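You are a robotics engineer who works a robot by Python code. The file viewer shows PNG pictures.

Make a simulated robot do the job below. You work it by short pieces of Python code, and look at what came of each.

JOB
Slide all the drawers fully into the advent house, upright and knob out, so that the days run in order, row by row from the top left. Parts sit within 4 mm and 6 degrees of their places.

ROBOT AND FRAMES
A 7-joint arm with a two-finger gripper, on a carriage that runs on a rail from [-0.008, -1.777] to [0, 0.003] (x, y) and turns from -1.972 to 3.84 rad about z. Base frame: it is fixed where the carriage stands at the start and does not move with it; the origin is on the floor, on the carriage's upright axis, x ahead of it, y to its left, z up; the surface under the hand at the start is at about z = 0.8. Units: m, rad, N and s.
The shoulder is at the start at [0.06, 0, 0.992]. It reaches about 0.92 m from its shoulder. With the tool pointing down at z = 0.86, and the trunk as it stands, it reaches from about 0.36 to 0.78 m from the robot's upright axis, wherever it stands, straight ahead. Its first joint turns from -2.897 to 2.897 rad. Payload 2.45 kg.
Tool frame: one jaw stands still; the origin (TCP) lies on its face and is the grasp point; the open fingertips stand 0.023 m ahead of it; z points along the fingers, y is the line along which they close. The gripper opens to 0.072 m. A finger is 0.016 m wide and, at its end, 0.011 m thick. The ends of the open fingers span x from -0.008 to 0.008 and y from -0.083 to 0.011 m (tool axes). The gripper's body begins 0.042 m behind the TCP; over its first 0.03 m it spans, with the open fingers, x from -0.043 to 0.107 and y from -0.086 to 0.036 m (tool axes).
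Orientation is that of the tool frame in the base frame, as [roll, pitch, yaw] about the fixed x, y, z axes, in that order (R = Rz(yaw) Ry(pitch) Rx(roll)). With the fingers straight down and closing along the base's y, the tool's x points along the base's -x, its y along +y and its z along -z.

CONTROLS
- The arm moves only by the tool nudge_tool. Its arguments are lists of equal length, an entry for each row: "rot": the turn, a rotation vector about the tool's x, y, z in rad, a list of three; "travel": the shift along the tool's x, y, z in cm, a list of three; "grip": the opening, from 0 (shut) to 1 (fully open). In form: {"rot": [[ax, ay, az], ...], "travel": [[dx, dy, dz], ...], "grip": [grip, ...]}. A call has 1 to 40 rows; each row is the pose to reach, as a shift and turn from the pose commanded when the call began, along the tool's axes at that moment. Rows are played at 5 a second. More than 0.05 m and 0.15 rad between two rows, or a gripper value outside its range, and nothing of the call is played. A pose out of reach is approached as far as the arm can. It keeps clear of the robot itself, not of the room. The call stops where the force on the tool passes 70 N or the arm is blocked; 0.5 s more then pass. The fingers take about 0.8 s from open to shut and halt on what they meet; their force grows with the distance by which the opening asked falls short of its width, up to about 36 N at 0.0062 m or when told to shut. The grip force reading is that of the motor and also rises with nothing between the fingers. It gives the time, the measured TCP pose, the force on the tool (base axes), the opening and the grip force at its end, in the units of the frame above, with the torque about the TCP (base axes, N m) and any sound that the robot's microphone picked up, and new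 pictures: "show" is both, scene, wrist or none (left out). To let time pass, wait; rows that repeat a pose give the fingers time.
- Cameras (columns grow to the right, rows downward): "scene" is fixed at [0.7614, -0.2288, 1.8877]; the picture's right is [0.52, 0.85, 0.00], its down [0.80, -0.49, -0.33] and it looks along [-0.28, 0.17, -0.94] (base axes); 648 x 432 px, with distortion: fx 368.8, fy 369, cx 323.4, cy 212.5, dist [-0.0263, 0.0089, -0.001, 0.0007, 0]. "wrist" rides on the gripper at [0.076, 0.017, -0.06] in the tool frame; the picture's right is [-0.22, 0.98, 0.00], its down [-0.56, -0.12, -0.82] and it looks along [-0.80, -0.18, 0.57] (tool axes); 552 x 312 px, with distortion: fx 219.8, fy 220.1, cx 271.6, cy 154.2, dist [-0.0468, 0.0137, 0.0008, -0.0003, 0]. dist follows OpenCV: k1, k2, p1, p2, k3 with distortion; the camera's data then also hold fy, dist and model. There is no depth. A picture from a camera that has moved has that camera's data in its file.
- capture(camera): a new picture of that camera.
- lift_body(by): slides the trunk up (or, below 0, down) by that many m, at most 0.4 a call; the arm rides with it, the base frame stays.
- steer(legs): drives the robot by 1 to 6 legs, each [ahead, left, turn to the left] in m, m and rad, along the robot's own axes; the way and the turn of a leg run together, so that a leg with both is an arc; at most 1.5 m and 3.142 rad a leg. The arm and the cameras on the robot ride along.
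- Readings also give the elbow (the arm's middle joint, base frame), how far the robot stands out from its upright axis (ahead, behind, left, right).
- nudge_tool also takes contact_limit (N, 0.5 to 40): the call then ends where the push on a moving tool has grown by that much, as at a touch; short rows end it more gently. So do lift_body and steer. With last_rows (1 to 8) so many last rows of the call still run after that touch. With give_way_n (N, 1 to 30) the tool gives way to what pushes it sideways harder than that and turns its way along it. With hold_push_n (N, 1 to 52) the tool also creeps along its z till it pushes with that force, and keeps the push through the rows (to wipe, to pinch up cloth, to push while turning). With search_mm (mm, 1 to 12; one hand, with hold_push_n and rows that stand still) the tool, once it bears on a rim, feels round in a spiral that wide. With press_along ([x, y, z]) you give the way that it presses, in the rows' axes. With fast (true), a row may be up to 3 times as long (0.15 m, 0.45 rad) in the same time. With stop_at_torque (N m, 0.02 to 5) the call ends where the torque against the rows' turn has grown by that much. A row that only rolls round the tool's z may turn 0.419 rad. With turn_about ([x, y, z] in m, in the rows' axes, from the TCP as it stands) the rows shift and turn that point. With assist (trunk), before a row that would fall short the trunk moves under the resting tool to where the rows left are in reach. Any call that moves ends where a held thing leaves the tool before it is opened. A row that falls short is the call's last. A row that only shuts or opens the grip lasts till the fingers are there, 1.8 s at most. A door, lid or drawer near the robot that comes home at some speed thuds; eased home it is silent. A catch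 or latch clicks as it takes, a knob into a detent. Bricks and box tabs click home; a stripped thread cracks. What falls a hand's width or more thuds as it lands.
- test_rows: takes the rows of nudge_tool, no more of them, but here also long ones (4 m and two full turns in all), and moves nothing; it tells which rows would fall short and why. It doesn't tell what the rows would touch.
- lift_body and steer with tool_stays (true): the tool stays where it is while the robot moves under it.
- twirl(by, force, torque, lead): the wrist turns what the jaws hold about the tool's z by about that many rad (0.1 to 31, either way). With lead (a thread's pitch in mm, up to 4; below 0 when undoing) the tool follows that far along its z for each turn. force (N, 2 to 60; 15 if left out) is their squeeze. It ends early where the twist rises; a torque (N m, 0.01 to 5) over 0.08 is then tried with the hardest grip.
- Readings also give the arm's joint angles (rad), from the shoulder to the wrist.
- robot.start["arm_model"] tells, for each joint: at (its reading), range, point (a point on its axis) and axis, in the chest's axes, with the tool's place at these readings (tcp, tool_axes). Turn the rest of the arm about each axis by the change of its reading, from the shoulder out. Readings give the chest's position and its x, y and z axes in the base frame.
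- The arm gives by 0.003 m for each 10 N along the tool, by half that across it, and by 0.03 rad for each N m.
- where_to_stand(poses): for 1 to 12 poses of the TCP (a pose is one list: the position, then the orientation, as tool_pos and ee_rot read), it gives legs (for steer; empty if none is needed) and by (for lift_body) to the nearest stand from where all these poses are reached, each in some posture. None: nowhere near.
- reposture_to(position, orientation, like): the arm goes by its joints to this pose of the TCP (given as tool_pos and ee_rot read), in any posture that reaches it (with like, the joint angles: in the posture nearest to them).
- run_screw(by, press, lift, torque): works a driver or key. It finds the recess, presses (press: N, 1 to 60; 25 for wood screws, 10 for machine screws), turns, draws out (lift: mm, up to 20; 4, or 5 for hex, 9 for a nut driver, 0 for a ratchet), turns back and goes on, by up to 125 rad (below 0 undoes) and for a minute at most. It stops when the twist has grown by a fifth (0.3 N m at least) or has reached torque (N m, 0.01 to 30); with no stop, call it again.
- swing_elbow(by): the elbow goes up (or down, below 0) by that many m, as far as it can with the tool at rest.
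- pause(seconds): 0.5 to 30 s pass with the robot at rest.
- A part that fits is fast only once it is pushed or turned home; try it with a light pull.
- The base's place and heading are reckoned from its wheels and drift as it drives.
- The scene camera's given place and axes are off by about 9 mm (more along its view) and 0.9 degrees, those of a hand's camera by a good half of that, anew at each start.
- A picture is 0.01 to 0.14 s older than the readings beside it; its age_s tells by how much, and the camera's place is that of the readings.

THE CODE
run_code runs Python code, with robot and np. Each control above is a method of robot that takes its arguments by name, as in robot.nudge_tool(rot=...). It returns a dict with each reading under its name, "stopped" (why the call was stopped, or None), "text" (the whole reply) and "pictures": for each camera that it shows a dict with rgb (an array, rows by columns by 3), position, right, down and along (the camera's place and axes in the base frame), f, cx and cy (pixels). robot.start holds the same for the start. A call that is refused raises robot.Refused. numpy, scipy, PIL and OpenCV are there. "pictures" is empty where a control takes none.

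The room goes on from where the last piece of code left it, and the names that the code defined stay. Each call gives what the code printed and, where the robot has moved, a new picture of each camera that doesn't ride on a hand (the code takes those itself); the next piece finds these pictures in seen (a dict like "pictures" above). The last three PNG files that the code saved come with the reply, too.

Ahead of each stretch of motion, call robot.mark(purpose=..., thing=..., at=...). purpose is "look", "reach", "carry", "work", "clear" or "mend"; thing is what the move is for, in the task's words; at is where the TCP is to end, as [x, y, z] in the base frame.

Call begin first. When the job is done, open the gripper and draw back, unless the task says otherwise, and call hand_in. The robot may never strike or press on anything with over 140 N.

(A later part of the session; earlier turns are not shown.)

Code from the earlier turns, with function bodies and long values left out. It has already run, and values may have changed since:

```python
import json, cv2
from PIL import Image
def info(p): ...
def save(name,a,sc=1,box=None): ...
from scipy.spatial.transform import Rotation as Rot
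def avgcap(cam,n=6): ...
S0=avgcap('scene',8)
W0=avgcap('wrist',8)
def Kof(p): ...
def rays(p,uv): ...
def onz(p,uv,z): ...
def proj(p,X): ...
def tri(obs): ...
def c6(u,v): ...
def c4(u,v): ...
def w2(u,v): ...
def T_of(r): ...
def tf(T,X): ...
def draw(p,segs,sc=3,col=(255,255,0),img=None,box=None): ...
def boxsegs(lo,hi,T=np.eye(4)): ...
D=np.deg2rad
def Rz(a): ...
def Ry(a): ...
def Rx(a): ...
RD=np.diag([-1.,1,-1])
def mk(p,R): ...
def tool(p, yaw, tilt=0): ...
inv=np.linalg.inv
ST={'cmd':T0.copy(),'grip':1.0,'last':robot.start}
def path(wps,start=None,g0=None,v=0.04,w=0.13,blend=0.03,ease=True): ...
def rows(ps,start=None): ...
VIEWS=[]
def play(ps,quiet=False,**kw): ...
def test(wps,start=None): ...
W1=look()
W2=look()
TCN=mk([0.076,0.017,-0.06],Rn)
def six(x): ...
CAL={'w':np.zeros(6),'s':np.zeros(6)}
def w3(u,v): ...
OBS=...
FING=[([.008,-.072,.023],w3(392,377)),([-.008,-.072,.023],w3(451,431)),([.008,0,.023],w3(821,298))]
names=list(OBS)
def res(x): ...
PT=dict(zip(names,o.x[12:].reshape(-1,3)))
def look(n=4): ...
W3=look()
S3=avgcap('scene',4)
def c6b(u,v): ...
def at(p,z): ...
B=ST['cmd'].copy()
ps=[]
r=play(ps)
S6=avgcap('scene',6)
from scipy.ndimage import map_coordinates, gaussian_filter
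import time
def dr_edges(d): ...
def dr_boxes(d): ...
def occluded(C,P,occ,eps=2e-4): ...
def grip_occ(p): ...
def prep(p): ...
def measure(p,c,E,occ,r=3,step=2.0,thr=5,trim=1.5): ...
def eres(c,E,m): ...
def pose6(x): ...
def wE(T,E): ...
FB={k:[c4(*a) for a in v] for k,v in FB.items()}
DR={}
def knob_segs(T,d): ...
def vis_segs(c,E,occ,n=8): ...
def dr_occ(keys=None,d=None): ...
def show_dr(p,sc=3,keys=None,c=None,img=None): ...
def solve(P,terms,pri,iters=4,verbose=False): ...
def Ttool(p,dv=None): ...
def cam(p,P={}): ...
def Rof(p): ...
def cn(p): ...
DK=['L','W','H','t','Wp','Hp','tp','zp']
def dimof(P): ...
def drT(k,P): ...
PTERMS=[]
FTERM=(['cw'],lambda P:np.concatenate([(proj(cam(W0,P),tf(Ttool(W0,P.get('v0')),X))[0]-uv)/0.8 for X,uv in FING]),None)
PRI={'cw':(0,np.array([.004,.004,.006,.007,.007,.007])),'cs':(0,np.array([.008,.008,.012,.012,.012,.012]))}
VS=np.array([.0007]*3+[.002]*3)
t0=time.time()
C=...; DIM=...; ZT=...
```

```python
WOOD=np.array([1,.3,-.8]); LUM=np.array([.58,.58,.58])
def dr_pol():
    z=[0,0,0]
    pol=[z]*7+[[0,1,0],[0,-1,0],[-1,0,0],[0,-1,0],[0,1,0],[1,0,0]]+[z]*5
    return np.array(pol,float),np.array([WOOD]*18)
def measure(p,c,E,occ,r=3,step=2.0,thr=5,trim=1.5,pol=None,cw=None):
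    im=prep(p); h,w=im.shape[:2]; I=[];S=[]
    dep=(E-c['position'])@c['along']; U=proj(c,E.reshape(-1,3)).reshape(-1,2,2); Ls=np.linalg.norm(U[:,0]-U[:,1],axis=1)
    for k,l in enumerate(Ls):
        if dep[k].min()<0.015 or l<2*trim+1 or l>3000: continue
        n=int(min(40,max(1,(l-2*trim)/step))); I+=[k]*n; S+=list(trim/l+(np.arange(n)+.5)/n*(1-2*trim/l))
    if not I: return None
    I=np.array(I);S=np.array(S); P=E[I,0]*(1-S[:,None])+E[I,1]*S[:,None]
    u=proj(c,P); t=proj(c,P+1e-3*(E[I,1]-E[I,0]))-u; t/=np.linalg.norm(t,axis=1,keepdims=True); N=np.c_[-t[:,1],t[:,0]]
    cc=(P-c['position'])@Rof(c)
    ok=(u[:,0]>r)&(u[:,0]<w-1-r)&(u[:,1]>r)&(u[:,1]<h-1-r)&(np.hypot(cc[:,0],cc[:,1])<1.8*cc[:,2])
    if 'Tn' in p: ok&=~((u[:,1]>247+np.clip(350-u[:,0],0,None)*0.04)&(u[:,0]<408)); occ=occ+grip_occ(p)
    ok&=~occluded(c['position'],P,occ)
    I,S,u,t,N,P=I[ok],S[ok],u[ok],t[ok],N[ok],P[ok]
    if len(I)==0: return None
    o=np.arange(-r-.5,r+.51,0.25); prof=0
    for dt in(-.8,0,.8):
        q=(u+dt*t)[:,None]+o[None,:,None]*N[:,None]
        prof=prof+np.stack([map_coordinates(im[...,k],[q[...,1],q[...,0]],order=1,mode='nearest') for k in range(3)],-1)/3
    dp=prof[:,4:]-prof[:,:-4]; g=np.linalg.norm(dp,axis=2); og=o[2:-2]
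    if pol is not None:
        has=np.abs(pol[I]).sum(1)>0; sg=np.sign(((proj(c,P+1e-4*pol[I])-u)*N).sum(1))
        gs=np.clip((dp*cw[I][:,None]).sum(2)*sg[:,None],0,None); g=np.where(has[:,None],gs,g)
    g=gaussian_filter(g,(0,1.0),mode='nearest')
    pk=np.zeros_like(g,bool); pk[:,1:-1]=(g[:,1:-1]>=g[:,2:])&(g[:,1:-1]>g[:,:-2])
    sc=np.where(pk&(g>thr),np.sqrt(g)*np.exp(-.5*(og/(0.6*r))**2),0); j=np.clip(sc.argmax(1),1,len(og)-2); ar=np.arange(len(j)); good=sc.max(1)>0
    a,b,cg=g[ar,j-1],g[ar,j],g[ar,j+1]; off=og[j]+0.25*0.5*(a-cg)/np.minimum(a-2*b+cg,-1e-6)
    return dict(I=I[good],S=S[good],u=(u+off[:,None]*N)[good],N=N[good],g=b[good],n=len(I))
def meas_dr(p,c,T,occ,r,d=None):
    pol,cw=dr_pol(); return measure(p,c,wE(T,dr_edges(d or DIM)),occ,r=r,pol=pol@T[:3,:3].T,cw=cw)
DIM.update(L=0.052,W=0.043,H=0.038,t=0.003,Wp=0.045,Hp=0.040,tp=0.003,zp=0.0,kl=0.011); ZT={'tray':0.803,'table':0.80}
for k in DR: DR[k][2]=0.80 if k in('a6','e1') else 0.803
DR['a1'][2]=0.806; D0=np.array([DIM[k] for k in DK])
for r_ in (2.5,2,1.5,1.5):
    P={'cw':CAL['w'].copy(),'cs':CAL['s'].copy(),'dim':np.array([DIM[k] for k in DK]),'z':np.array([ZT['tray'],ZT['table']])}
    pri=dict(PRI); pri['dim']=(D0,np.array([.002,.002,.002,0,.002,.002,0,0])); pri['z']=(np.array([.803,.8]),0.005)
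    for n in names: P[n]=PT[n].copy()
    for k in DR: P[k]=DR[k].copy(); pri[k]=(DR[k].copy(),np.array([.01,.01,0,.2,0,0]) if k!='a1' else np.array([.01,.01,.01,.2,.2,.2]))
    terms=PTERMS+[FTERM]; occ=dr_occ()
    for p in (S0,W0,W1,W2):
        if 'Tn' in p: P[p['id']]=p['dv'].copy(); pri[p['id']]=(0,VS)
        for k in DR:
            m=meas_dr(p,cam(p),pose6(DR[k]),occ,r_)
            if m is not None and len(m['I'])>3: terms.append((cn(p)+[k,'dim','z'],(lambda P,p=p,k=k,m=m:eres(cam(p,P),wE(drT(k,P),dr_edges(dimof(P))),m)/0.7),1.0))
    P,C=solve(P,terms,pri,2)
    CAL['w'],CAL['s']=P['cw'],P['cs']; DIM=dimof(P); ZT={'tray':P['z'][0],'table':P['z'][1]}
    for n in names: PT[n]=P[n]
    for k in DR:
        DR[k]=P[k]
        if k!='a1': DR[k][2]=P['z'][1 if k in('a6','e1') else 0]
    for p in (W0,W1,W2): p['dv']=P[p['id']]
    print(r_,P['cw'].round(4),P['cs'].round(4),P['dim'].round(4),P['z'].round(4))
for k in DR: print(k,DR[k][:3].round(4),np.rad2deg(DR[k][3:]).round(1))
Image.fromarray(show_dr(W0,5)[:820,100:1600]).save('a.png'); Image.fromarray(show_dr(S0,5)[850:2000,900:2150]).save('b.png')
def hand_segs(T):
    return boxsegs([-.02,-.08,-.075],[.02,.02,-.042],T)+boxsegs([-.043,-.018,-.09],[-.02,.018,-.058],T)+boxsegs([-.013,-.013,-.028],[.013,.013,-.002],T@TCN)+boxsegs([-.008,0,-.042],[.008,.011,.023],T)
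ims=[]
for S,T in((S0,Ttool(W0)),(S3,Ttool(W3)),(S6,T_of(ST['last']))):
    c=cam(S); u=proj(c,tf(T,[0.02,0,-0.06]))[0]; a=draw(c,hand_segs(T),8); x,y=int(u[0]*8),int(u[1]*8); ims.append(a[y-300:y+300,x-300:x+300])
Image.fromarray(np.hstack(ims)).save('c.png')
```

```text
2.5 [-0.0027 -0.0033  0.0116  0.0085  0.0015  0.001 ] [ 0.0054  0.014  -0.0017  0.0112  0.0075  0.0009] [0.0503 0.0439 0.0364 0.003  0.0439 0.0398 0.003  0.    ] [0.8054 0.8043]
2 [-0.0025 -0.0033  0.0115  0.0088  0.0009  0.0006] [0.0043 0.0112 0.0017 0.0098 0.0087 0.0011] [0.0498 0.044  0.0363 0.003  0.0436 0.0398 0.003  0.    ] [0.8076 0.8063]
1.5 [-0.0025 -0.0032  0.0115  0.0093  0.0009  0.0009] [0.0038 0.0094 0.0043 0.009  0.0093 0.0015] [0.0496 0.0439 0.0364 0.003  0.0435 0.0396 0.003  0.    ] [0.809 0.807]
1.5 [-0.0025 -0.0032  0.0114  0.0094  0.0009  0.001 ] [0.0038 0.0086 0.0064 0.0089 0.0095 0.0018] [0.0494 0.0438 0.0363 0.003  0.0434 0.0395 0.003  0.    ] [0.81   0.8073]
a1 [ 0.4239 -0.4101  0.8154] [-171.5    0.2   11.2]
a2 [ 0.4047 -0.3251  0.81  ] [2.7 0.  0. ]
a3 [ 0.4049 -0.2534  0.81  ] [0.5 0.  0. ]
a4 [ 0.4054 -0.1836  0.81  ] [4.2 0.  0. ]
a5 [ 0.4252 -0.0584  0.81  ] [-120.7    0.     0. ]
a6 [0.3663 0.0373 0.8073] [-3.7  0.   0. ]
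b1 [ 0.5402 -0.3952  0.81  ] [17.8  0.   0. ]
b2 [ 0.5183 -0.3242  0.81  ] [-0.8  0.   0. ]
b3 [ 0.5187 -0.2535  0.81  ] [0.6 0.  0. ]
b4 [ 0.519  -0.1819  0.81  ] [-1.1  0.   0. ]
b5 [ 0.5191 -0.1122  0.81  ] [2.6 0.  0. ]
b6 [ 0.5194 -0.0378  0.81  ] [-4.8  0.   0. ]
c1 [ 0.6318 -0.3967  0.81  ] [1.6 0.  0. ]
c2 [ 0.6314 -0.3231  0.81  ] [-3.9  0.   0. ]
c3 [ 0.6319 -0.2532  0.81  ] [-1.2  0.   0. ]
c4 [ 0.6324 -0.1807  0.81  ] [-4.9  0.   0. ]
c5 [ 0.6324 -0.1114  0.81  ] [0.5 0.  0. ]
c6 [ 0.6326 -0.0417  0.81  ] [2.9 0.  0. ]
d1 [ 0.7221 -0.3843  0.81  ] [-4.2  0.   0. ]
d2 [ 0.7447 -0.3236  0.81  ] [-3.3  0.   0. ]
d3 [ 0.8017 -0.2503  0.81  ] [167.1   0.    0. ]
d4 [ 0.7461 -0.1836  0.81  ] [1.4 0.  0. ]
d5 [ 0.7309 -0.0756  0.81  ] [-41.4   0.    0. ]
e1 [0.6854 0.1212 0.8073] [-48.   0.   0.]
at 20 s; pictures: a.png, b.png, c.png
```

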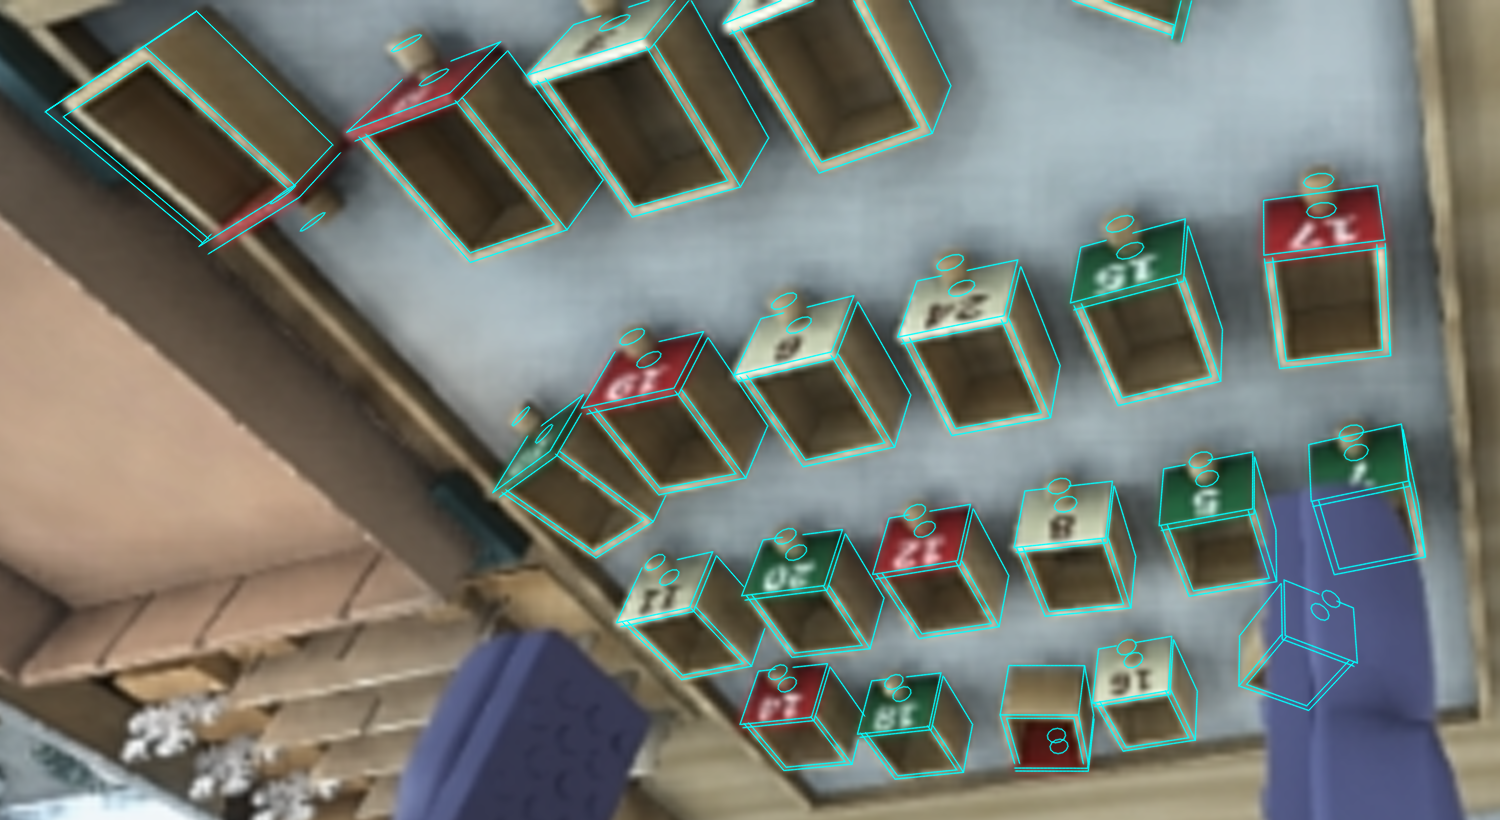

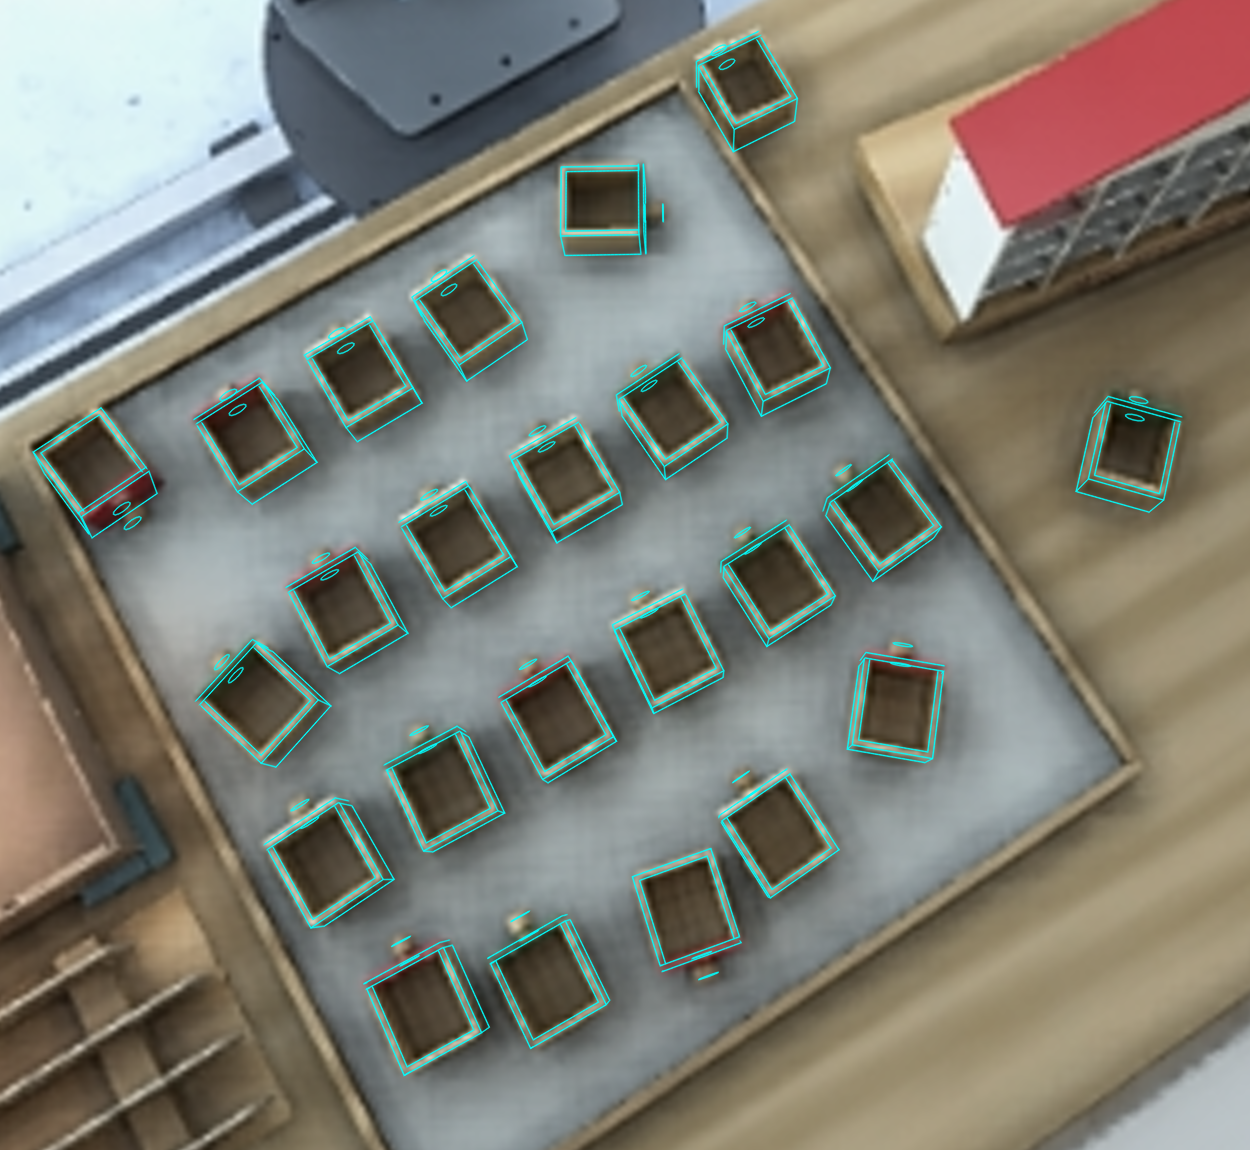

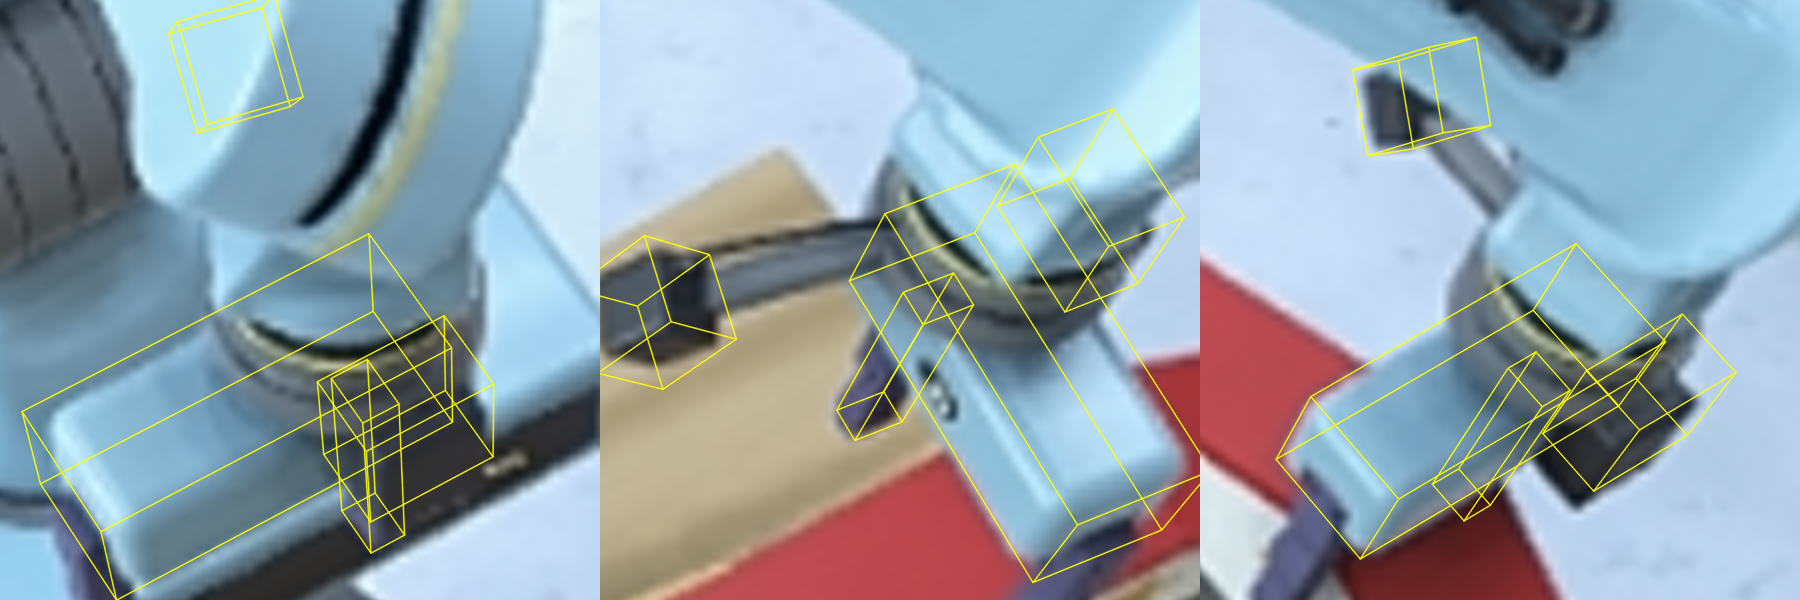

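```python
CAL['s']=np.array([0.0054,0.012,-0.003,0.009,0.0085,0.0009])
HD=dict(py=0.0495,pz=0.0455,cw=0.0455,ch=0.0415,to=0.005,dep=0.052)
HK=['py','pz','cw','ch']
def slot_yz(day,h=None):
    h=h or HD; r,c=divmod(day-1,6); return (2.5-c)*h['py'],(3-r)*h['pz']
def house_edges(h,days=range(1,25)):
    E=[];pol=[]
    for d in days:
        y,z=slot_yz(d,h); a,b,t=y-h['cw']/2,y+h['cw']/2,z+h['ch']
        E+=[([0,a,z],[0,a,t]),([0,b,z],[0,b,t]),([0,a,t],[0,b,t])]; pol+=[[0,-1,0],[0,1,0],[0,0,1]]
        if d<=18: E+=[([0,a,z],[0,b,z])]; pol+=[[0,0,-1]]
    return np.array(E,float),np.array(pol,float)
def c7(u,v): return (375+(u+.5)/7-.5,85+(v+.5)/7-.5)
c=cam(S6); d=rays(c,[c7(232,192),c7(724,778),c7(142,415),c7(552,942),c7(210,162),c7(735,798),c7(118,445),c7(530,985)])
for y in (0.294,0.299): print((c['position']+d*((y-c['position'][1])/d[:,1])[:,None]).round(4))
# arm model
AM=robot.start['arm_model']; AX=np.array(AM['axis']); AX/=np.linalg.norm(AX,axis=1,keepdims=True); AP=np.array(AM['point']); Q0=np.array(AM['at']); QR=np.array(AM['range'])
M0=mk(AM['tcp'],np.array(AM['tool_axes']).T)
def fk(q,chest):
    T=mk(chest,np.eye(3)); Ts=[]
    for a,p,dq in zip(AX,AP,np.array(q)-Q0):
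        R=Rot.from_rotvec(a*dq).as_matrix(); T=T@mk(p-R@p,R); Ts.append(T)
    return T@M0,Ts
for p in VIEWS[3:]:
    T,_=fk(p['q'],[-0.0006,0.0006,0.9921]); print(((T[:3,3]-p['T'][:3,3])*1e3).round(1),((Ttool(p)[:3,3]-p['T'][:3,3])*1e3).round(1),((Ttool(p)[:3,3]-T[:3,3])*1e3).round(1))
for e in (2.56,2.3,0.5,0.3,0.2,0.1):
    q=Q0.copy(); q[3]=e; T,Ts=fk(q,[0,0,0]); print(e,np.linalg.norm(tf(Ts[4],AP[5])[0]-[.06,0,0]).round(3))
```

```text
[[0.3848 0.294  1.0228]
 [0.6827 0.294  1.0299]
 [0.3812 0.294  0.8454]
 [0.6828 0.294  0.8463]
 [0.3695 0.294  1.0242]
 [0.6906 0.294  1.0272]
 [0.374  0.294  0.8072]
 [0.6898 0.294  0.8047]]
[[0.3811 0.299  1.0145]
 [0.6819 0.299  1.0217]
 [0.3774 0.299  0.8355]
 [0.6819 0.299  0.8364]
 [0.3657 0.299  1.016 ]
 [0.6898 0.299  1.019 ]
 [0.3702 0.299  0.7969]
 [0.6889 0.299  0.7944]]
[-1.4  1.2 -0. ] [-0.2 -0.7 -1.3] [ 1.2 -1.8 -1.2]
[-0.8  1.   0.7] [-0.4  0.5 -0.5] [ 0.4 -0.5 -1.2]
[-1.1  1.4  0.9] [-0.5  0.4 -0.4] [ 0.6 -1.  -1.4]
[-0.8  0.5  0.7] [ 0.1 -2.1  0.7] [ 0.9 -2.7  0.1]
[-1.4  1.2  0.8] [ 0.6 -0.1 -0.7] [ 2.  -1.4 -1.5]
[-0.2  0.1 -0.4] [ 0.7 -0.5 -0.7] [ 0.9 -0.6 -0.3]
2.56 0.293
2.3 0.376
0.5 0.727
0.3 0.733
0.2 0.734
0.1 0.733
at 20 s; pictures: none, as the robot has not moved
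```

```python
def blend(p):
    A=p['Tn']@inv(TCN); B=p['T']
    return mk(0.2*A[:3,3]+0.8*B[:3,3],Rot.from_matrix([A[:3,:3],B[:3,:3]]).mean().as_matrix())
def Ttool(p,dv=None): return p['Tb']@six(p['dv'] if dv is None else dv)
for p in VIEWS: p['Tb']=blend(p); p['dv']=np.zeros(6)
VS=np.array([.0005]*3+[.002]*3)
def look(n=4):
    robot.capture(camera='wrist')
    p=avgcap('wrist',n); r=ST['last']; p['T']=T_of(r); p['w']=r['width']; p['Tn']=mk(p['position'],Rof(p)); p['q']=r['joint angles']; p['Tb']=blend(p); p['dv']=np.zeros(6); p['id']='v%d'%len(VIEWS); p['cmd']=ST['cmd'].copy(); VIEWS.append(p)
    ST['cmd']=Ttool(p); return p
def graspT(Td,th,gap=0.0,back=0.0,h=0.008,clr=0.002):
    R=Ry(-D(th))@RD; tip=np.array([-(0.008*np.cos(D(th))+clr),DIM['kr']+gap,h])
    return Td@mk(tip-(0.023+back)*R[:,2],R)
for k in DR:
    if k!='a1': DR[k][2]=0.802 if k in('a6','e1') else 0.805
DR['e1'][:2]=[0.687,0.122]
ST['cmd']=T_of(ST['last'])
hov=graspT(pose6(DR['e1']),28,gap=0.005,back=0.05)
w=[(tool([0.531,0.361,1.085],0),1),(tool([0.54,0.361,1.135],0),1),(tool([0.63,0.22,1.13],-18,6),0.6),(tool([0.665,0.14,1.02],-40,18),0.35),(hov,0.33)]
test(w); print(hov.round(3))
robot.mark(purpose='clear',thing='advent house',at=[0.54,0.361,1.135])
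play([(ST['cmd'].copy(),1.0)])
ps=path(w,v=0.035,blend=0.018); print(len(ps))
robot.mark(purpose='reach',thing='green drawer in front of the house (knob)',at=graspT(pose6(DR['e1']),28)[:3,3].round(4).tolist())
play(ps); V=look(); S=avgcap('scene',4)
def up(a): return np.ascontiguousarray(a[::-1,::-1])
Image.fromarray(up(show_dr(V,3))).save('a.png'); Image.fromarray(up(cv2.resize(V['rgb'],None,fx=3,fy=3,interpolation=cv2.INTER_CUBIC))).save('b.png')
```

```text
every row is in reach
[[-0.59   0.744  0.314  0.666]
 [ 0.657  0.669 -0.349  0.161]
 [-0.469  0.    -0.883  0.874]
 [ 0.     0.     0.     1.   ]]
t 22.6 pos [0.5321, 0.3592, 1.0808] err mm [1.4 2.4 0.6] deg [0.64 0.   0.  ] F [-0.3, 0.3, 0.5] w 0.072 gf 0.1 q [-0.689, 0.627, -0.072, 1.173, -0.436, 1.602, 0.143]   []
16
t 26.3 pos [0.6636, 0.1613, 0.8663] err mm [-2.2  0.1 -8.2] deg [ 0.47 -0.19  0.06] F [-0.2, 1.0, -0.4] w 0.0235 gf 0.1 q [-0.679, 0.923, -0.489, 1.478, -0.333, 0.747, 1.157]   []
at 26 s; pictures: scene, a.png, b.png
```

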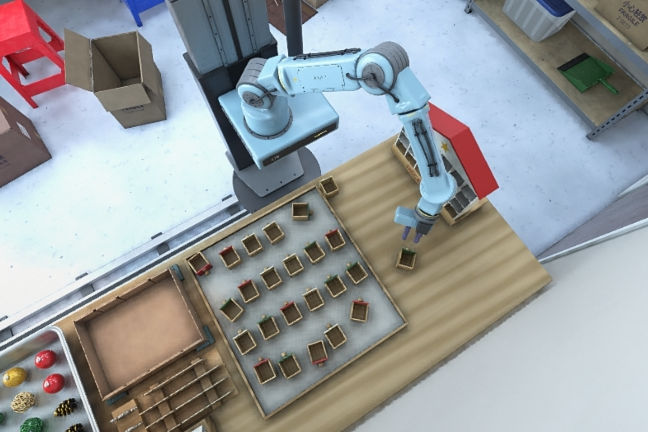

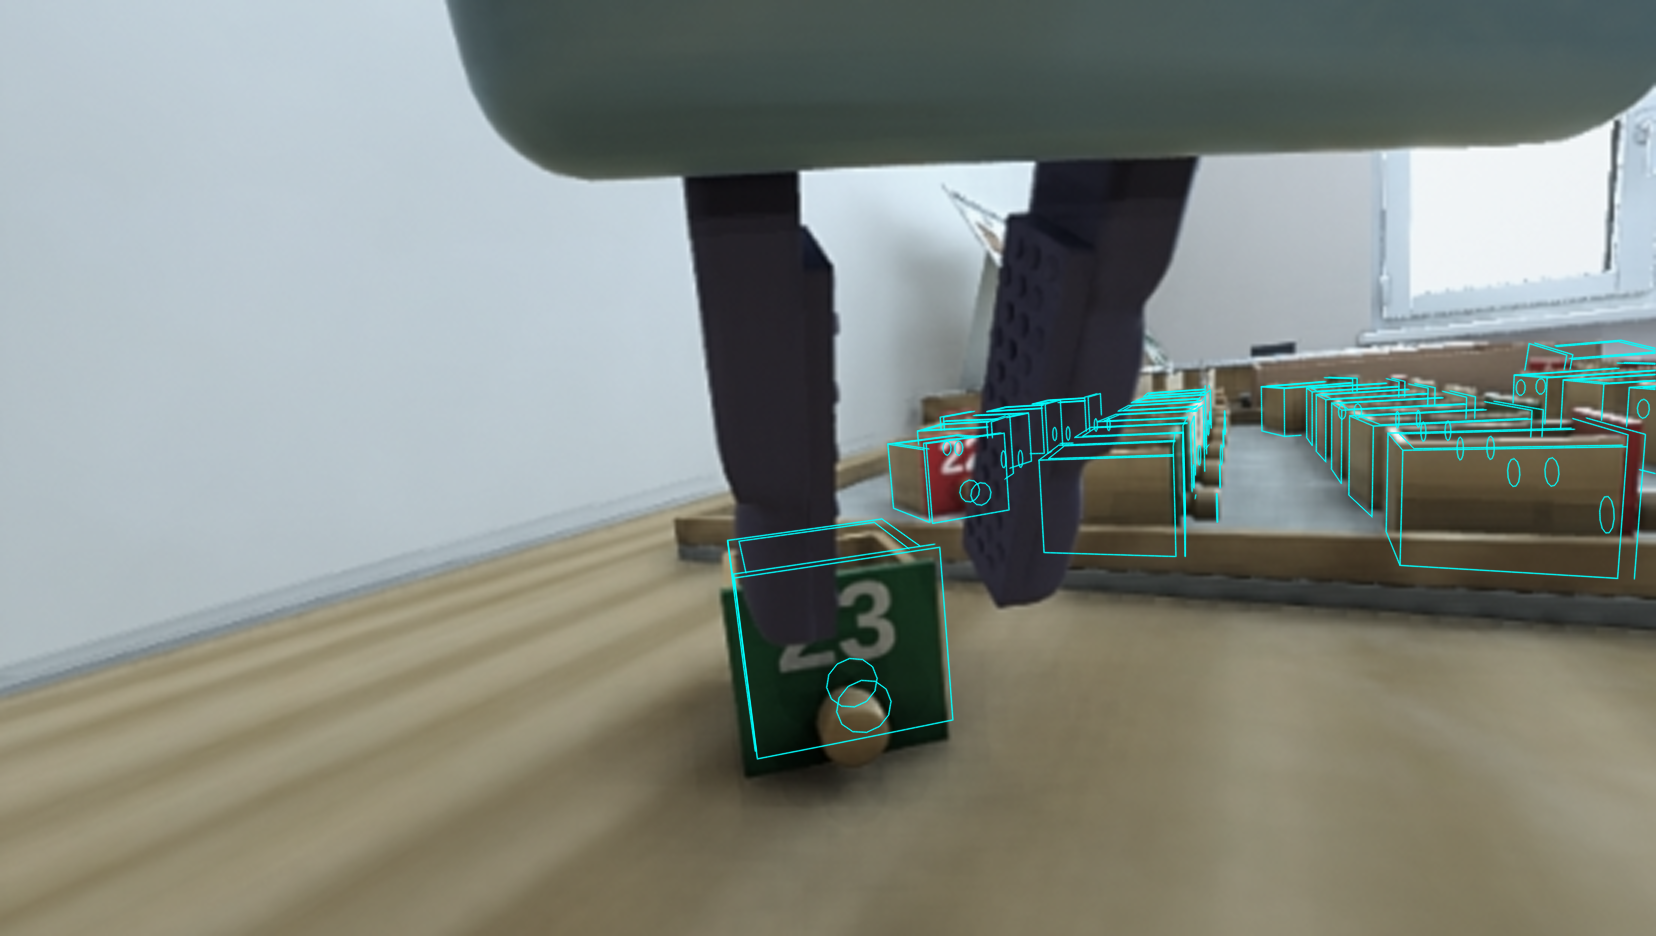

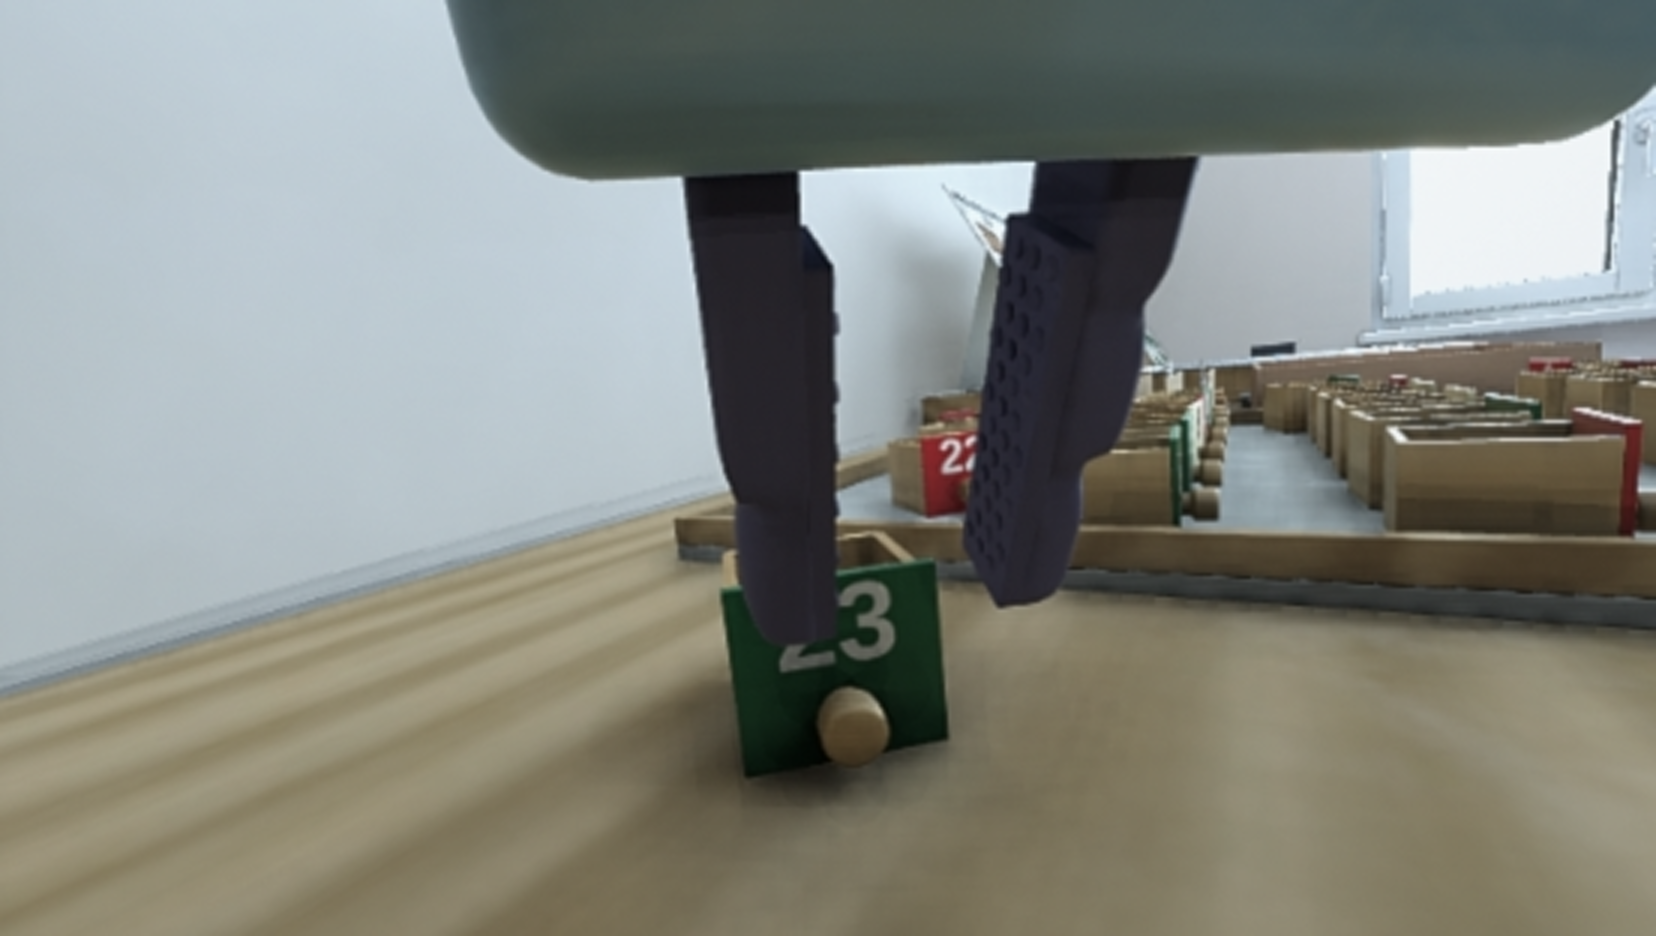

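```python
def zoomup(p,box,sc,gam=0.7):
    a=up(p['rgb'])[box[1]:box[3],box[0]:box[2]]; a=(255*(a/255.)**gam).astype(np.uint8)
    return cv2.resize(a,None,fx=sc,fy=sc,interpolation=cv2.INTER_CUBIC)
Vb=avgcap('wrist',12); V['rgb']=Vb['rgb']; V.pop('sm',None)
Image.fromarray(zoomup(V,(345,120,552,215),8)).save('a.png'); Image.fromarray(zoomup(V,(225,165,335,275),9)).save('b.png')
c=cam(V)
def u3(u,v): return (551-((u+.5)/3-.5),311-((v+.5)/3-.5))
print(onz(c,[u3(747,777),u3(948,739)],0.80))
```

```text
[[0.70308401 0.14031094 0.8       ]
 [0.670197   0.11218241 0.8       ]]
at 26 s; pictures: a.png, b.png
```

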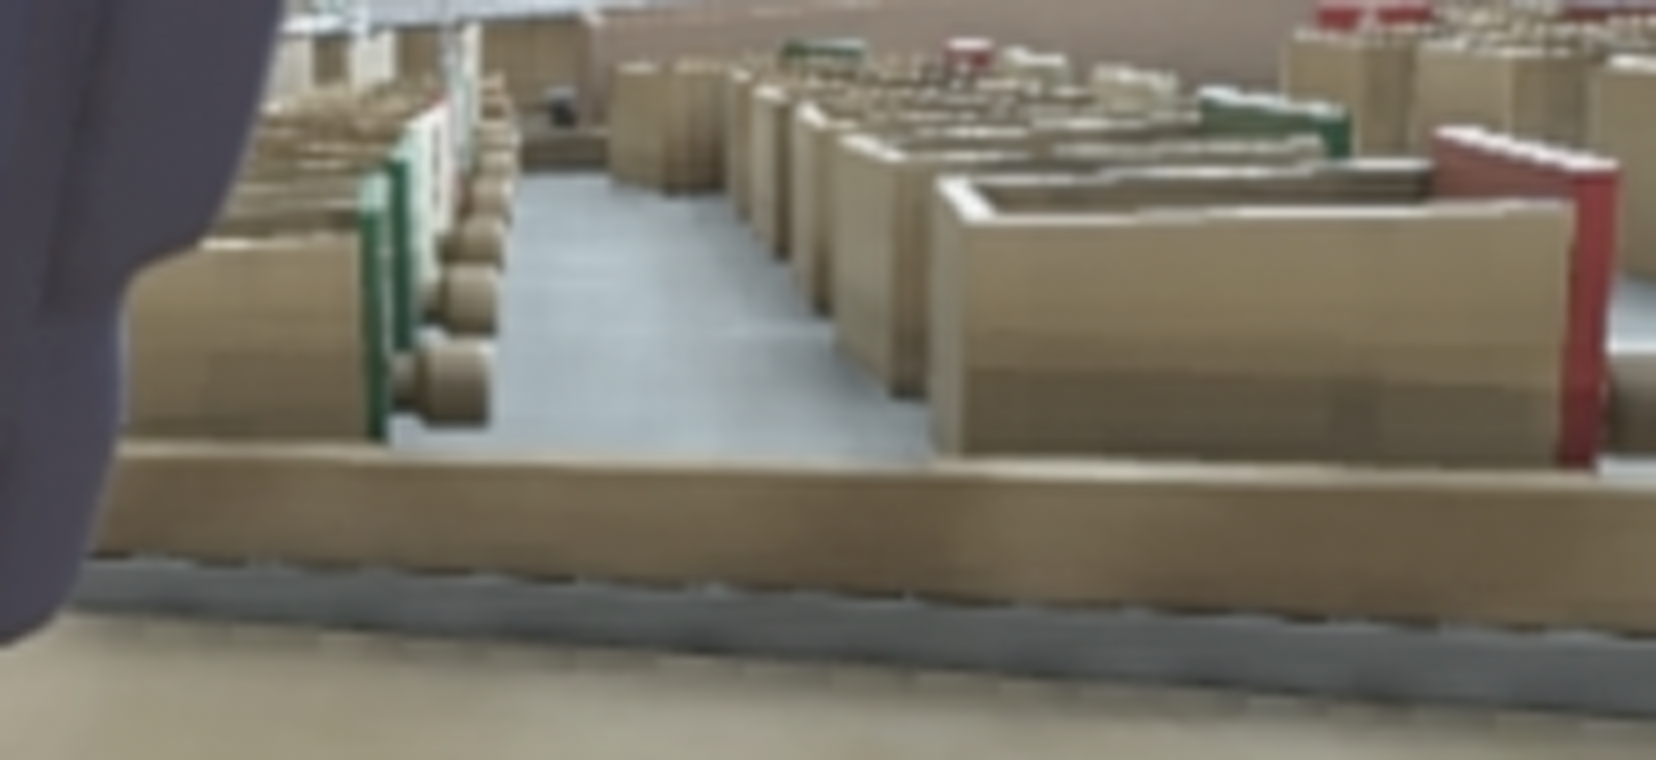

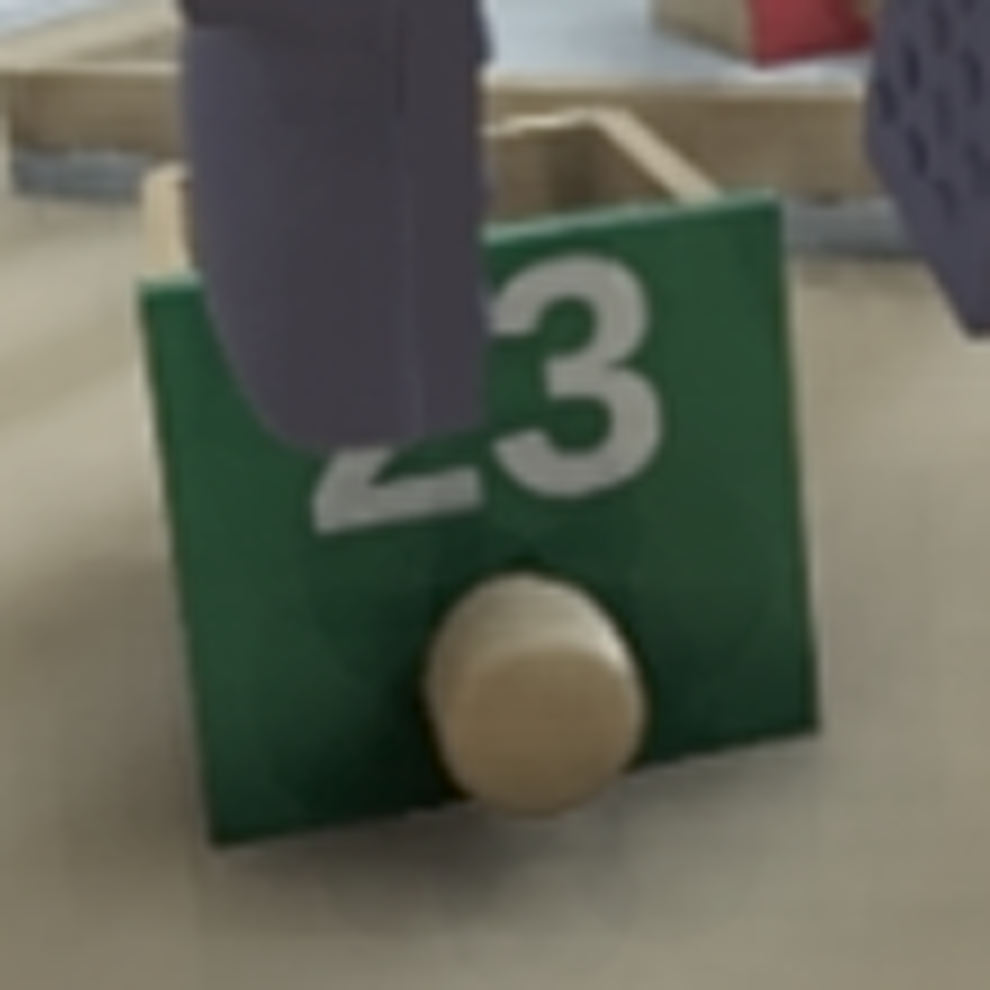

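```python
TRAY=[(np.eye(4),[0.35,-0.002,0.79],[0.858,0.008,0.818]),(np.eye(4),[0.35,-0.455,0.79],[0.858,-0.445,0.818]),(np.eye(4),[0.348,-0.455,0.79],[0.358,0.008,0.818]),(np.eye(4),[0.848,-0.455,0.79],[0.858,0.008,0.818])]
DIM.update(kl=0.0155,kr=0.0065,kz=0.0115,W=0.042,Wp=0.044,H=0.036,Hp=0.0395,L=0.051); D0=np.array([DIM[k] for k in DK])
DR['e1'][:4]=[0.6866,0.1262,0.80,D(-49.5)]; ZT={'tray':0.806,'table':0.80}
for k in DR:
    if k not in('a1','e1'): DR[k][2]=0.80 if k=='a6' else 0.806
def ba(views,rs,keys=None,dsig=np.array([.002,.002,.002,0,.002,.002,0,0]),extra=None):
    global DIM,ZT
    for r_ in rs:
        P={'cw':CAL['w'].copy(),'cs':CAL['s'].copy(),'dim':np.array([DIM[k] for k in DK]),'z':np.array([ZT['tray'],ZT['table']])}
        pri=dict(PRI); pri['dim']=(D0,dsig); pri['z']=(np.array([.806,.8]),0.005)
        for n in names: P[n]=PT[n].copy()
        for k in DR: P[k]=DR[k].copy(); pri[k]=(DR[k].copy(),np.array([.01,.01,0,.2,0,0]) if k!='a1' else np.array([.01,.01,.01,.2,.2,.2]))
        terms=PTERMS+[FTERM]
        for p in views:
            ks=p.get('keys',list(DR)); occ=dr_occ(ks)+TRAY
            if 'Tn' in p: P[p['id']]=p['dv'].copy(); pri[p['id']]=(0,VS)
            for k in ks:
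                c=cam(p); dist=np.linalg.norm(c['position']-DR[k][:3])
                if 'Tn' in p and c['position'][2]<0.95 and dist>0.36: continue
                m=meas_dr(p,c,pose6(DR[k]),occ,r_*(1.5 if dist<0.2 else 1))
                sg=0.6 if dist<0.25 else (1.0 if 'Tn' in p else 1.5)
                if m is not None and len(m['I'])>3: terms.append((cn(p)+[k,'dim','z'],(lambda P,p=p,k=k,m=m,sg=sg:eres(cam(p,P),wE(drT(k,P),dr_edges(dimof(P))),m)/sg),0.6/sg))
        if extra: extra(P,pri,terms,r_)
        P,C=solve(P,terms,pri,2)
        CAL['w'],CAL['s']=P['cw'],P['cs']; DIM=dimof(P); ZT={'tray':P['z'][0],'table':P['z'][1]}
        for n in names: PT[n]=P[n]
        for k in DR:
            DR[k]=P[k]
            if k!='a1': DR[k][2]=P['z'][1 if k in('a6','e1') else 0]
        for p in views:
            if 'Tn' in p: p['dv']=P[p['id']]
        if extra: extra(P,None,None,None)
        print(r_,P['cw'].round(4),P['cs'].round(4),P['dim'].round(4),P['z'].round(4))
    return P,C
FTERM=(['cw'],lambda P:np.concatenate([(proj(cam(W0,P),tf(Ttool(W0,P.get('v0')),X))[0]-uv)/0.8 for X,uv in FING]),None)
VE1=V
P,C=ba([S0,W0,W1,W2,VE1],(3,3,2,2,1.5,1.5))
print(C['cw'].round(4),C['z'].round(4),C['dim'].round(4)); print(DR['e1'],[p['dv'].round(4) for p in (W0,W1,W2,V)])
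def knob_segs(T,d):
    sg=[]
    for x,r in ((-0.005,d['kr']),(-d['kl'],d['kr']*0.9)):
        P=tf(T,[[x,r*np.cos(a),d['kz']+r*np.sin(a)] for a in np.linspace(0,2*np.pi,17)]); sg+=list(zip(P[:-1],P[1:]))
    return sg
def bright(p,gam=0.7): return (255*(p['rgb']/255.)**gam).astype(np.uint8)
def ov(p,box,sc,keys=None):
    c=cam(p); c['rgb']=bright(p); return up(show_dr(p,sc,keys=keys,c=c))[box[1]*sc:box[3]*sc,box[0]*sc:box[2]*sc]
Image.fromarray(ov(V,(345,120,552,215),8,['b6','c6','c5','b5'])).save('a.png'); Image.fromarray(ov(V,(225,135,335,275),8,['e1','d5'])).save('b.png')
```

```text
3 [-0.0025 -0.0032  0.0111  0.008   0.0015  0.002 ] [ 0.0015  0.0096 -0.0011  0.0084  0.0119  0.0007] [0.0503 0.0437 0.0362 0.003  0.0437 0.0394 0.003  0.    ] [0.8073 0.8005]
3 [-0.0024 -0.0032  0.011   0.0079  0.0016  0.0022] [-0.0012  0.0096 -0.0003  0.0089  0.0145  0.0011] [0.05   0.0439 0.0361 0.003  0.0437 0.0394 0.003  0.    ] [0.8076 0.8005]
2 [-0.0024 -0.0032  0.011   0.0083  0.0015  0.0022] [-0.0011  0.0101 -0.0001  0.0096  0.0143  0.0015] [0.05   0.044  0.0361 0.003  0.0438 0.0395 0.003  0.    ] [0.8076 0.8004]
2 [-0.0024 -0.0032  0.011   0.0083  0.0015  0.0022] [-0.0013  0.0099  0.0002  0.0096  0.0145  0.0015] [0.05   0.044  0.0362 0.003  0.0438 0.0396 0.003  0.    ] [0.8076 0.8003]
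1.5 [-0.0024 -0.0032  0.011   0.0084  0.0015  0.0024] [-0.0013  0.01    0.0004  0.0097  0.0145  0.0016] [0.05   0.044  0.0362 0.003  0.0438 0.0396 0.003  0.    ] [0.8075 0.8003]
1.5 [-0.0024 -0.0032  0.011   0.0084  0.0015  0.0025] [-0.0012  0.0099  0.0005  0.0097  0.0144  0.0015] [0.05   0.044  0.0362 0.003  0.0438 0.0397 0.003  0.    ] [0.8075 0.8003]
[0.0004 0.0003 0.0006 0.0016 0.0021 0.0017] [0.0007 0.0007] [0.0002 0.0002 0.0002 0.     0.0002 0.0002 0.     0.    ]
[ 0.68667778  0.12693927  0.80029188 -0.85886569  0.          0.        ] [array([-0.0003,  0.0003, -0.    , -0.0003, -0.001 , -0.0004]), array([ 0.0001, -0.0003, -0.0002, -0.0004,  0.    ,  0.0004]), array([0.0002, 0.0003, 0.0003, 0.    , 0.0021, 0.0013]), array([ 0.0001,  0.0001, -0.0001,  0.    , -0.0004, -0.0007])]
at 26 s; pictures: a.png, b.png
```

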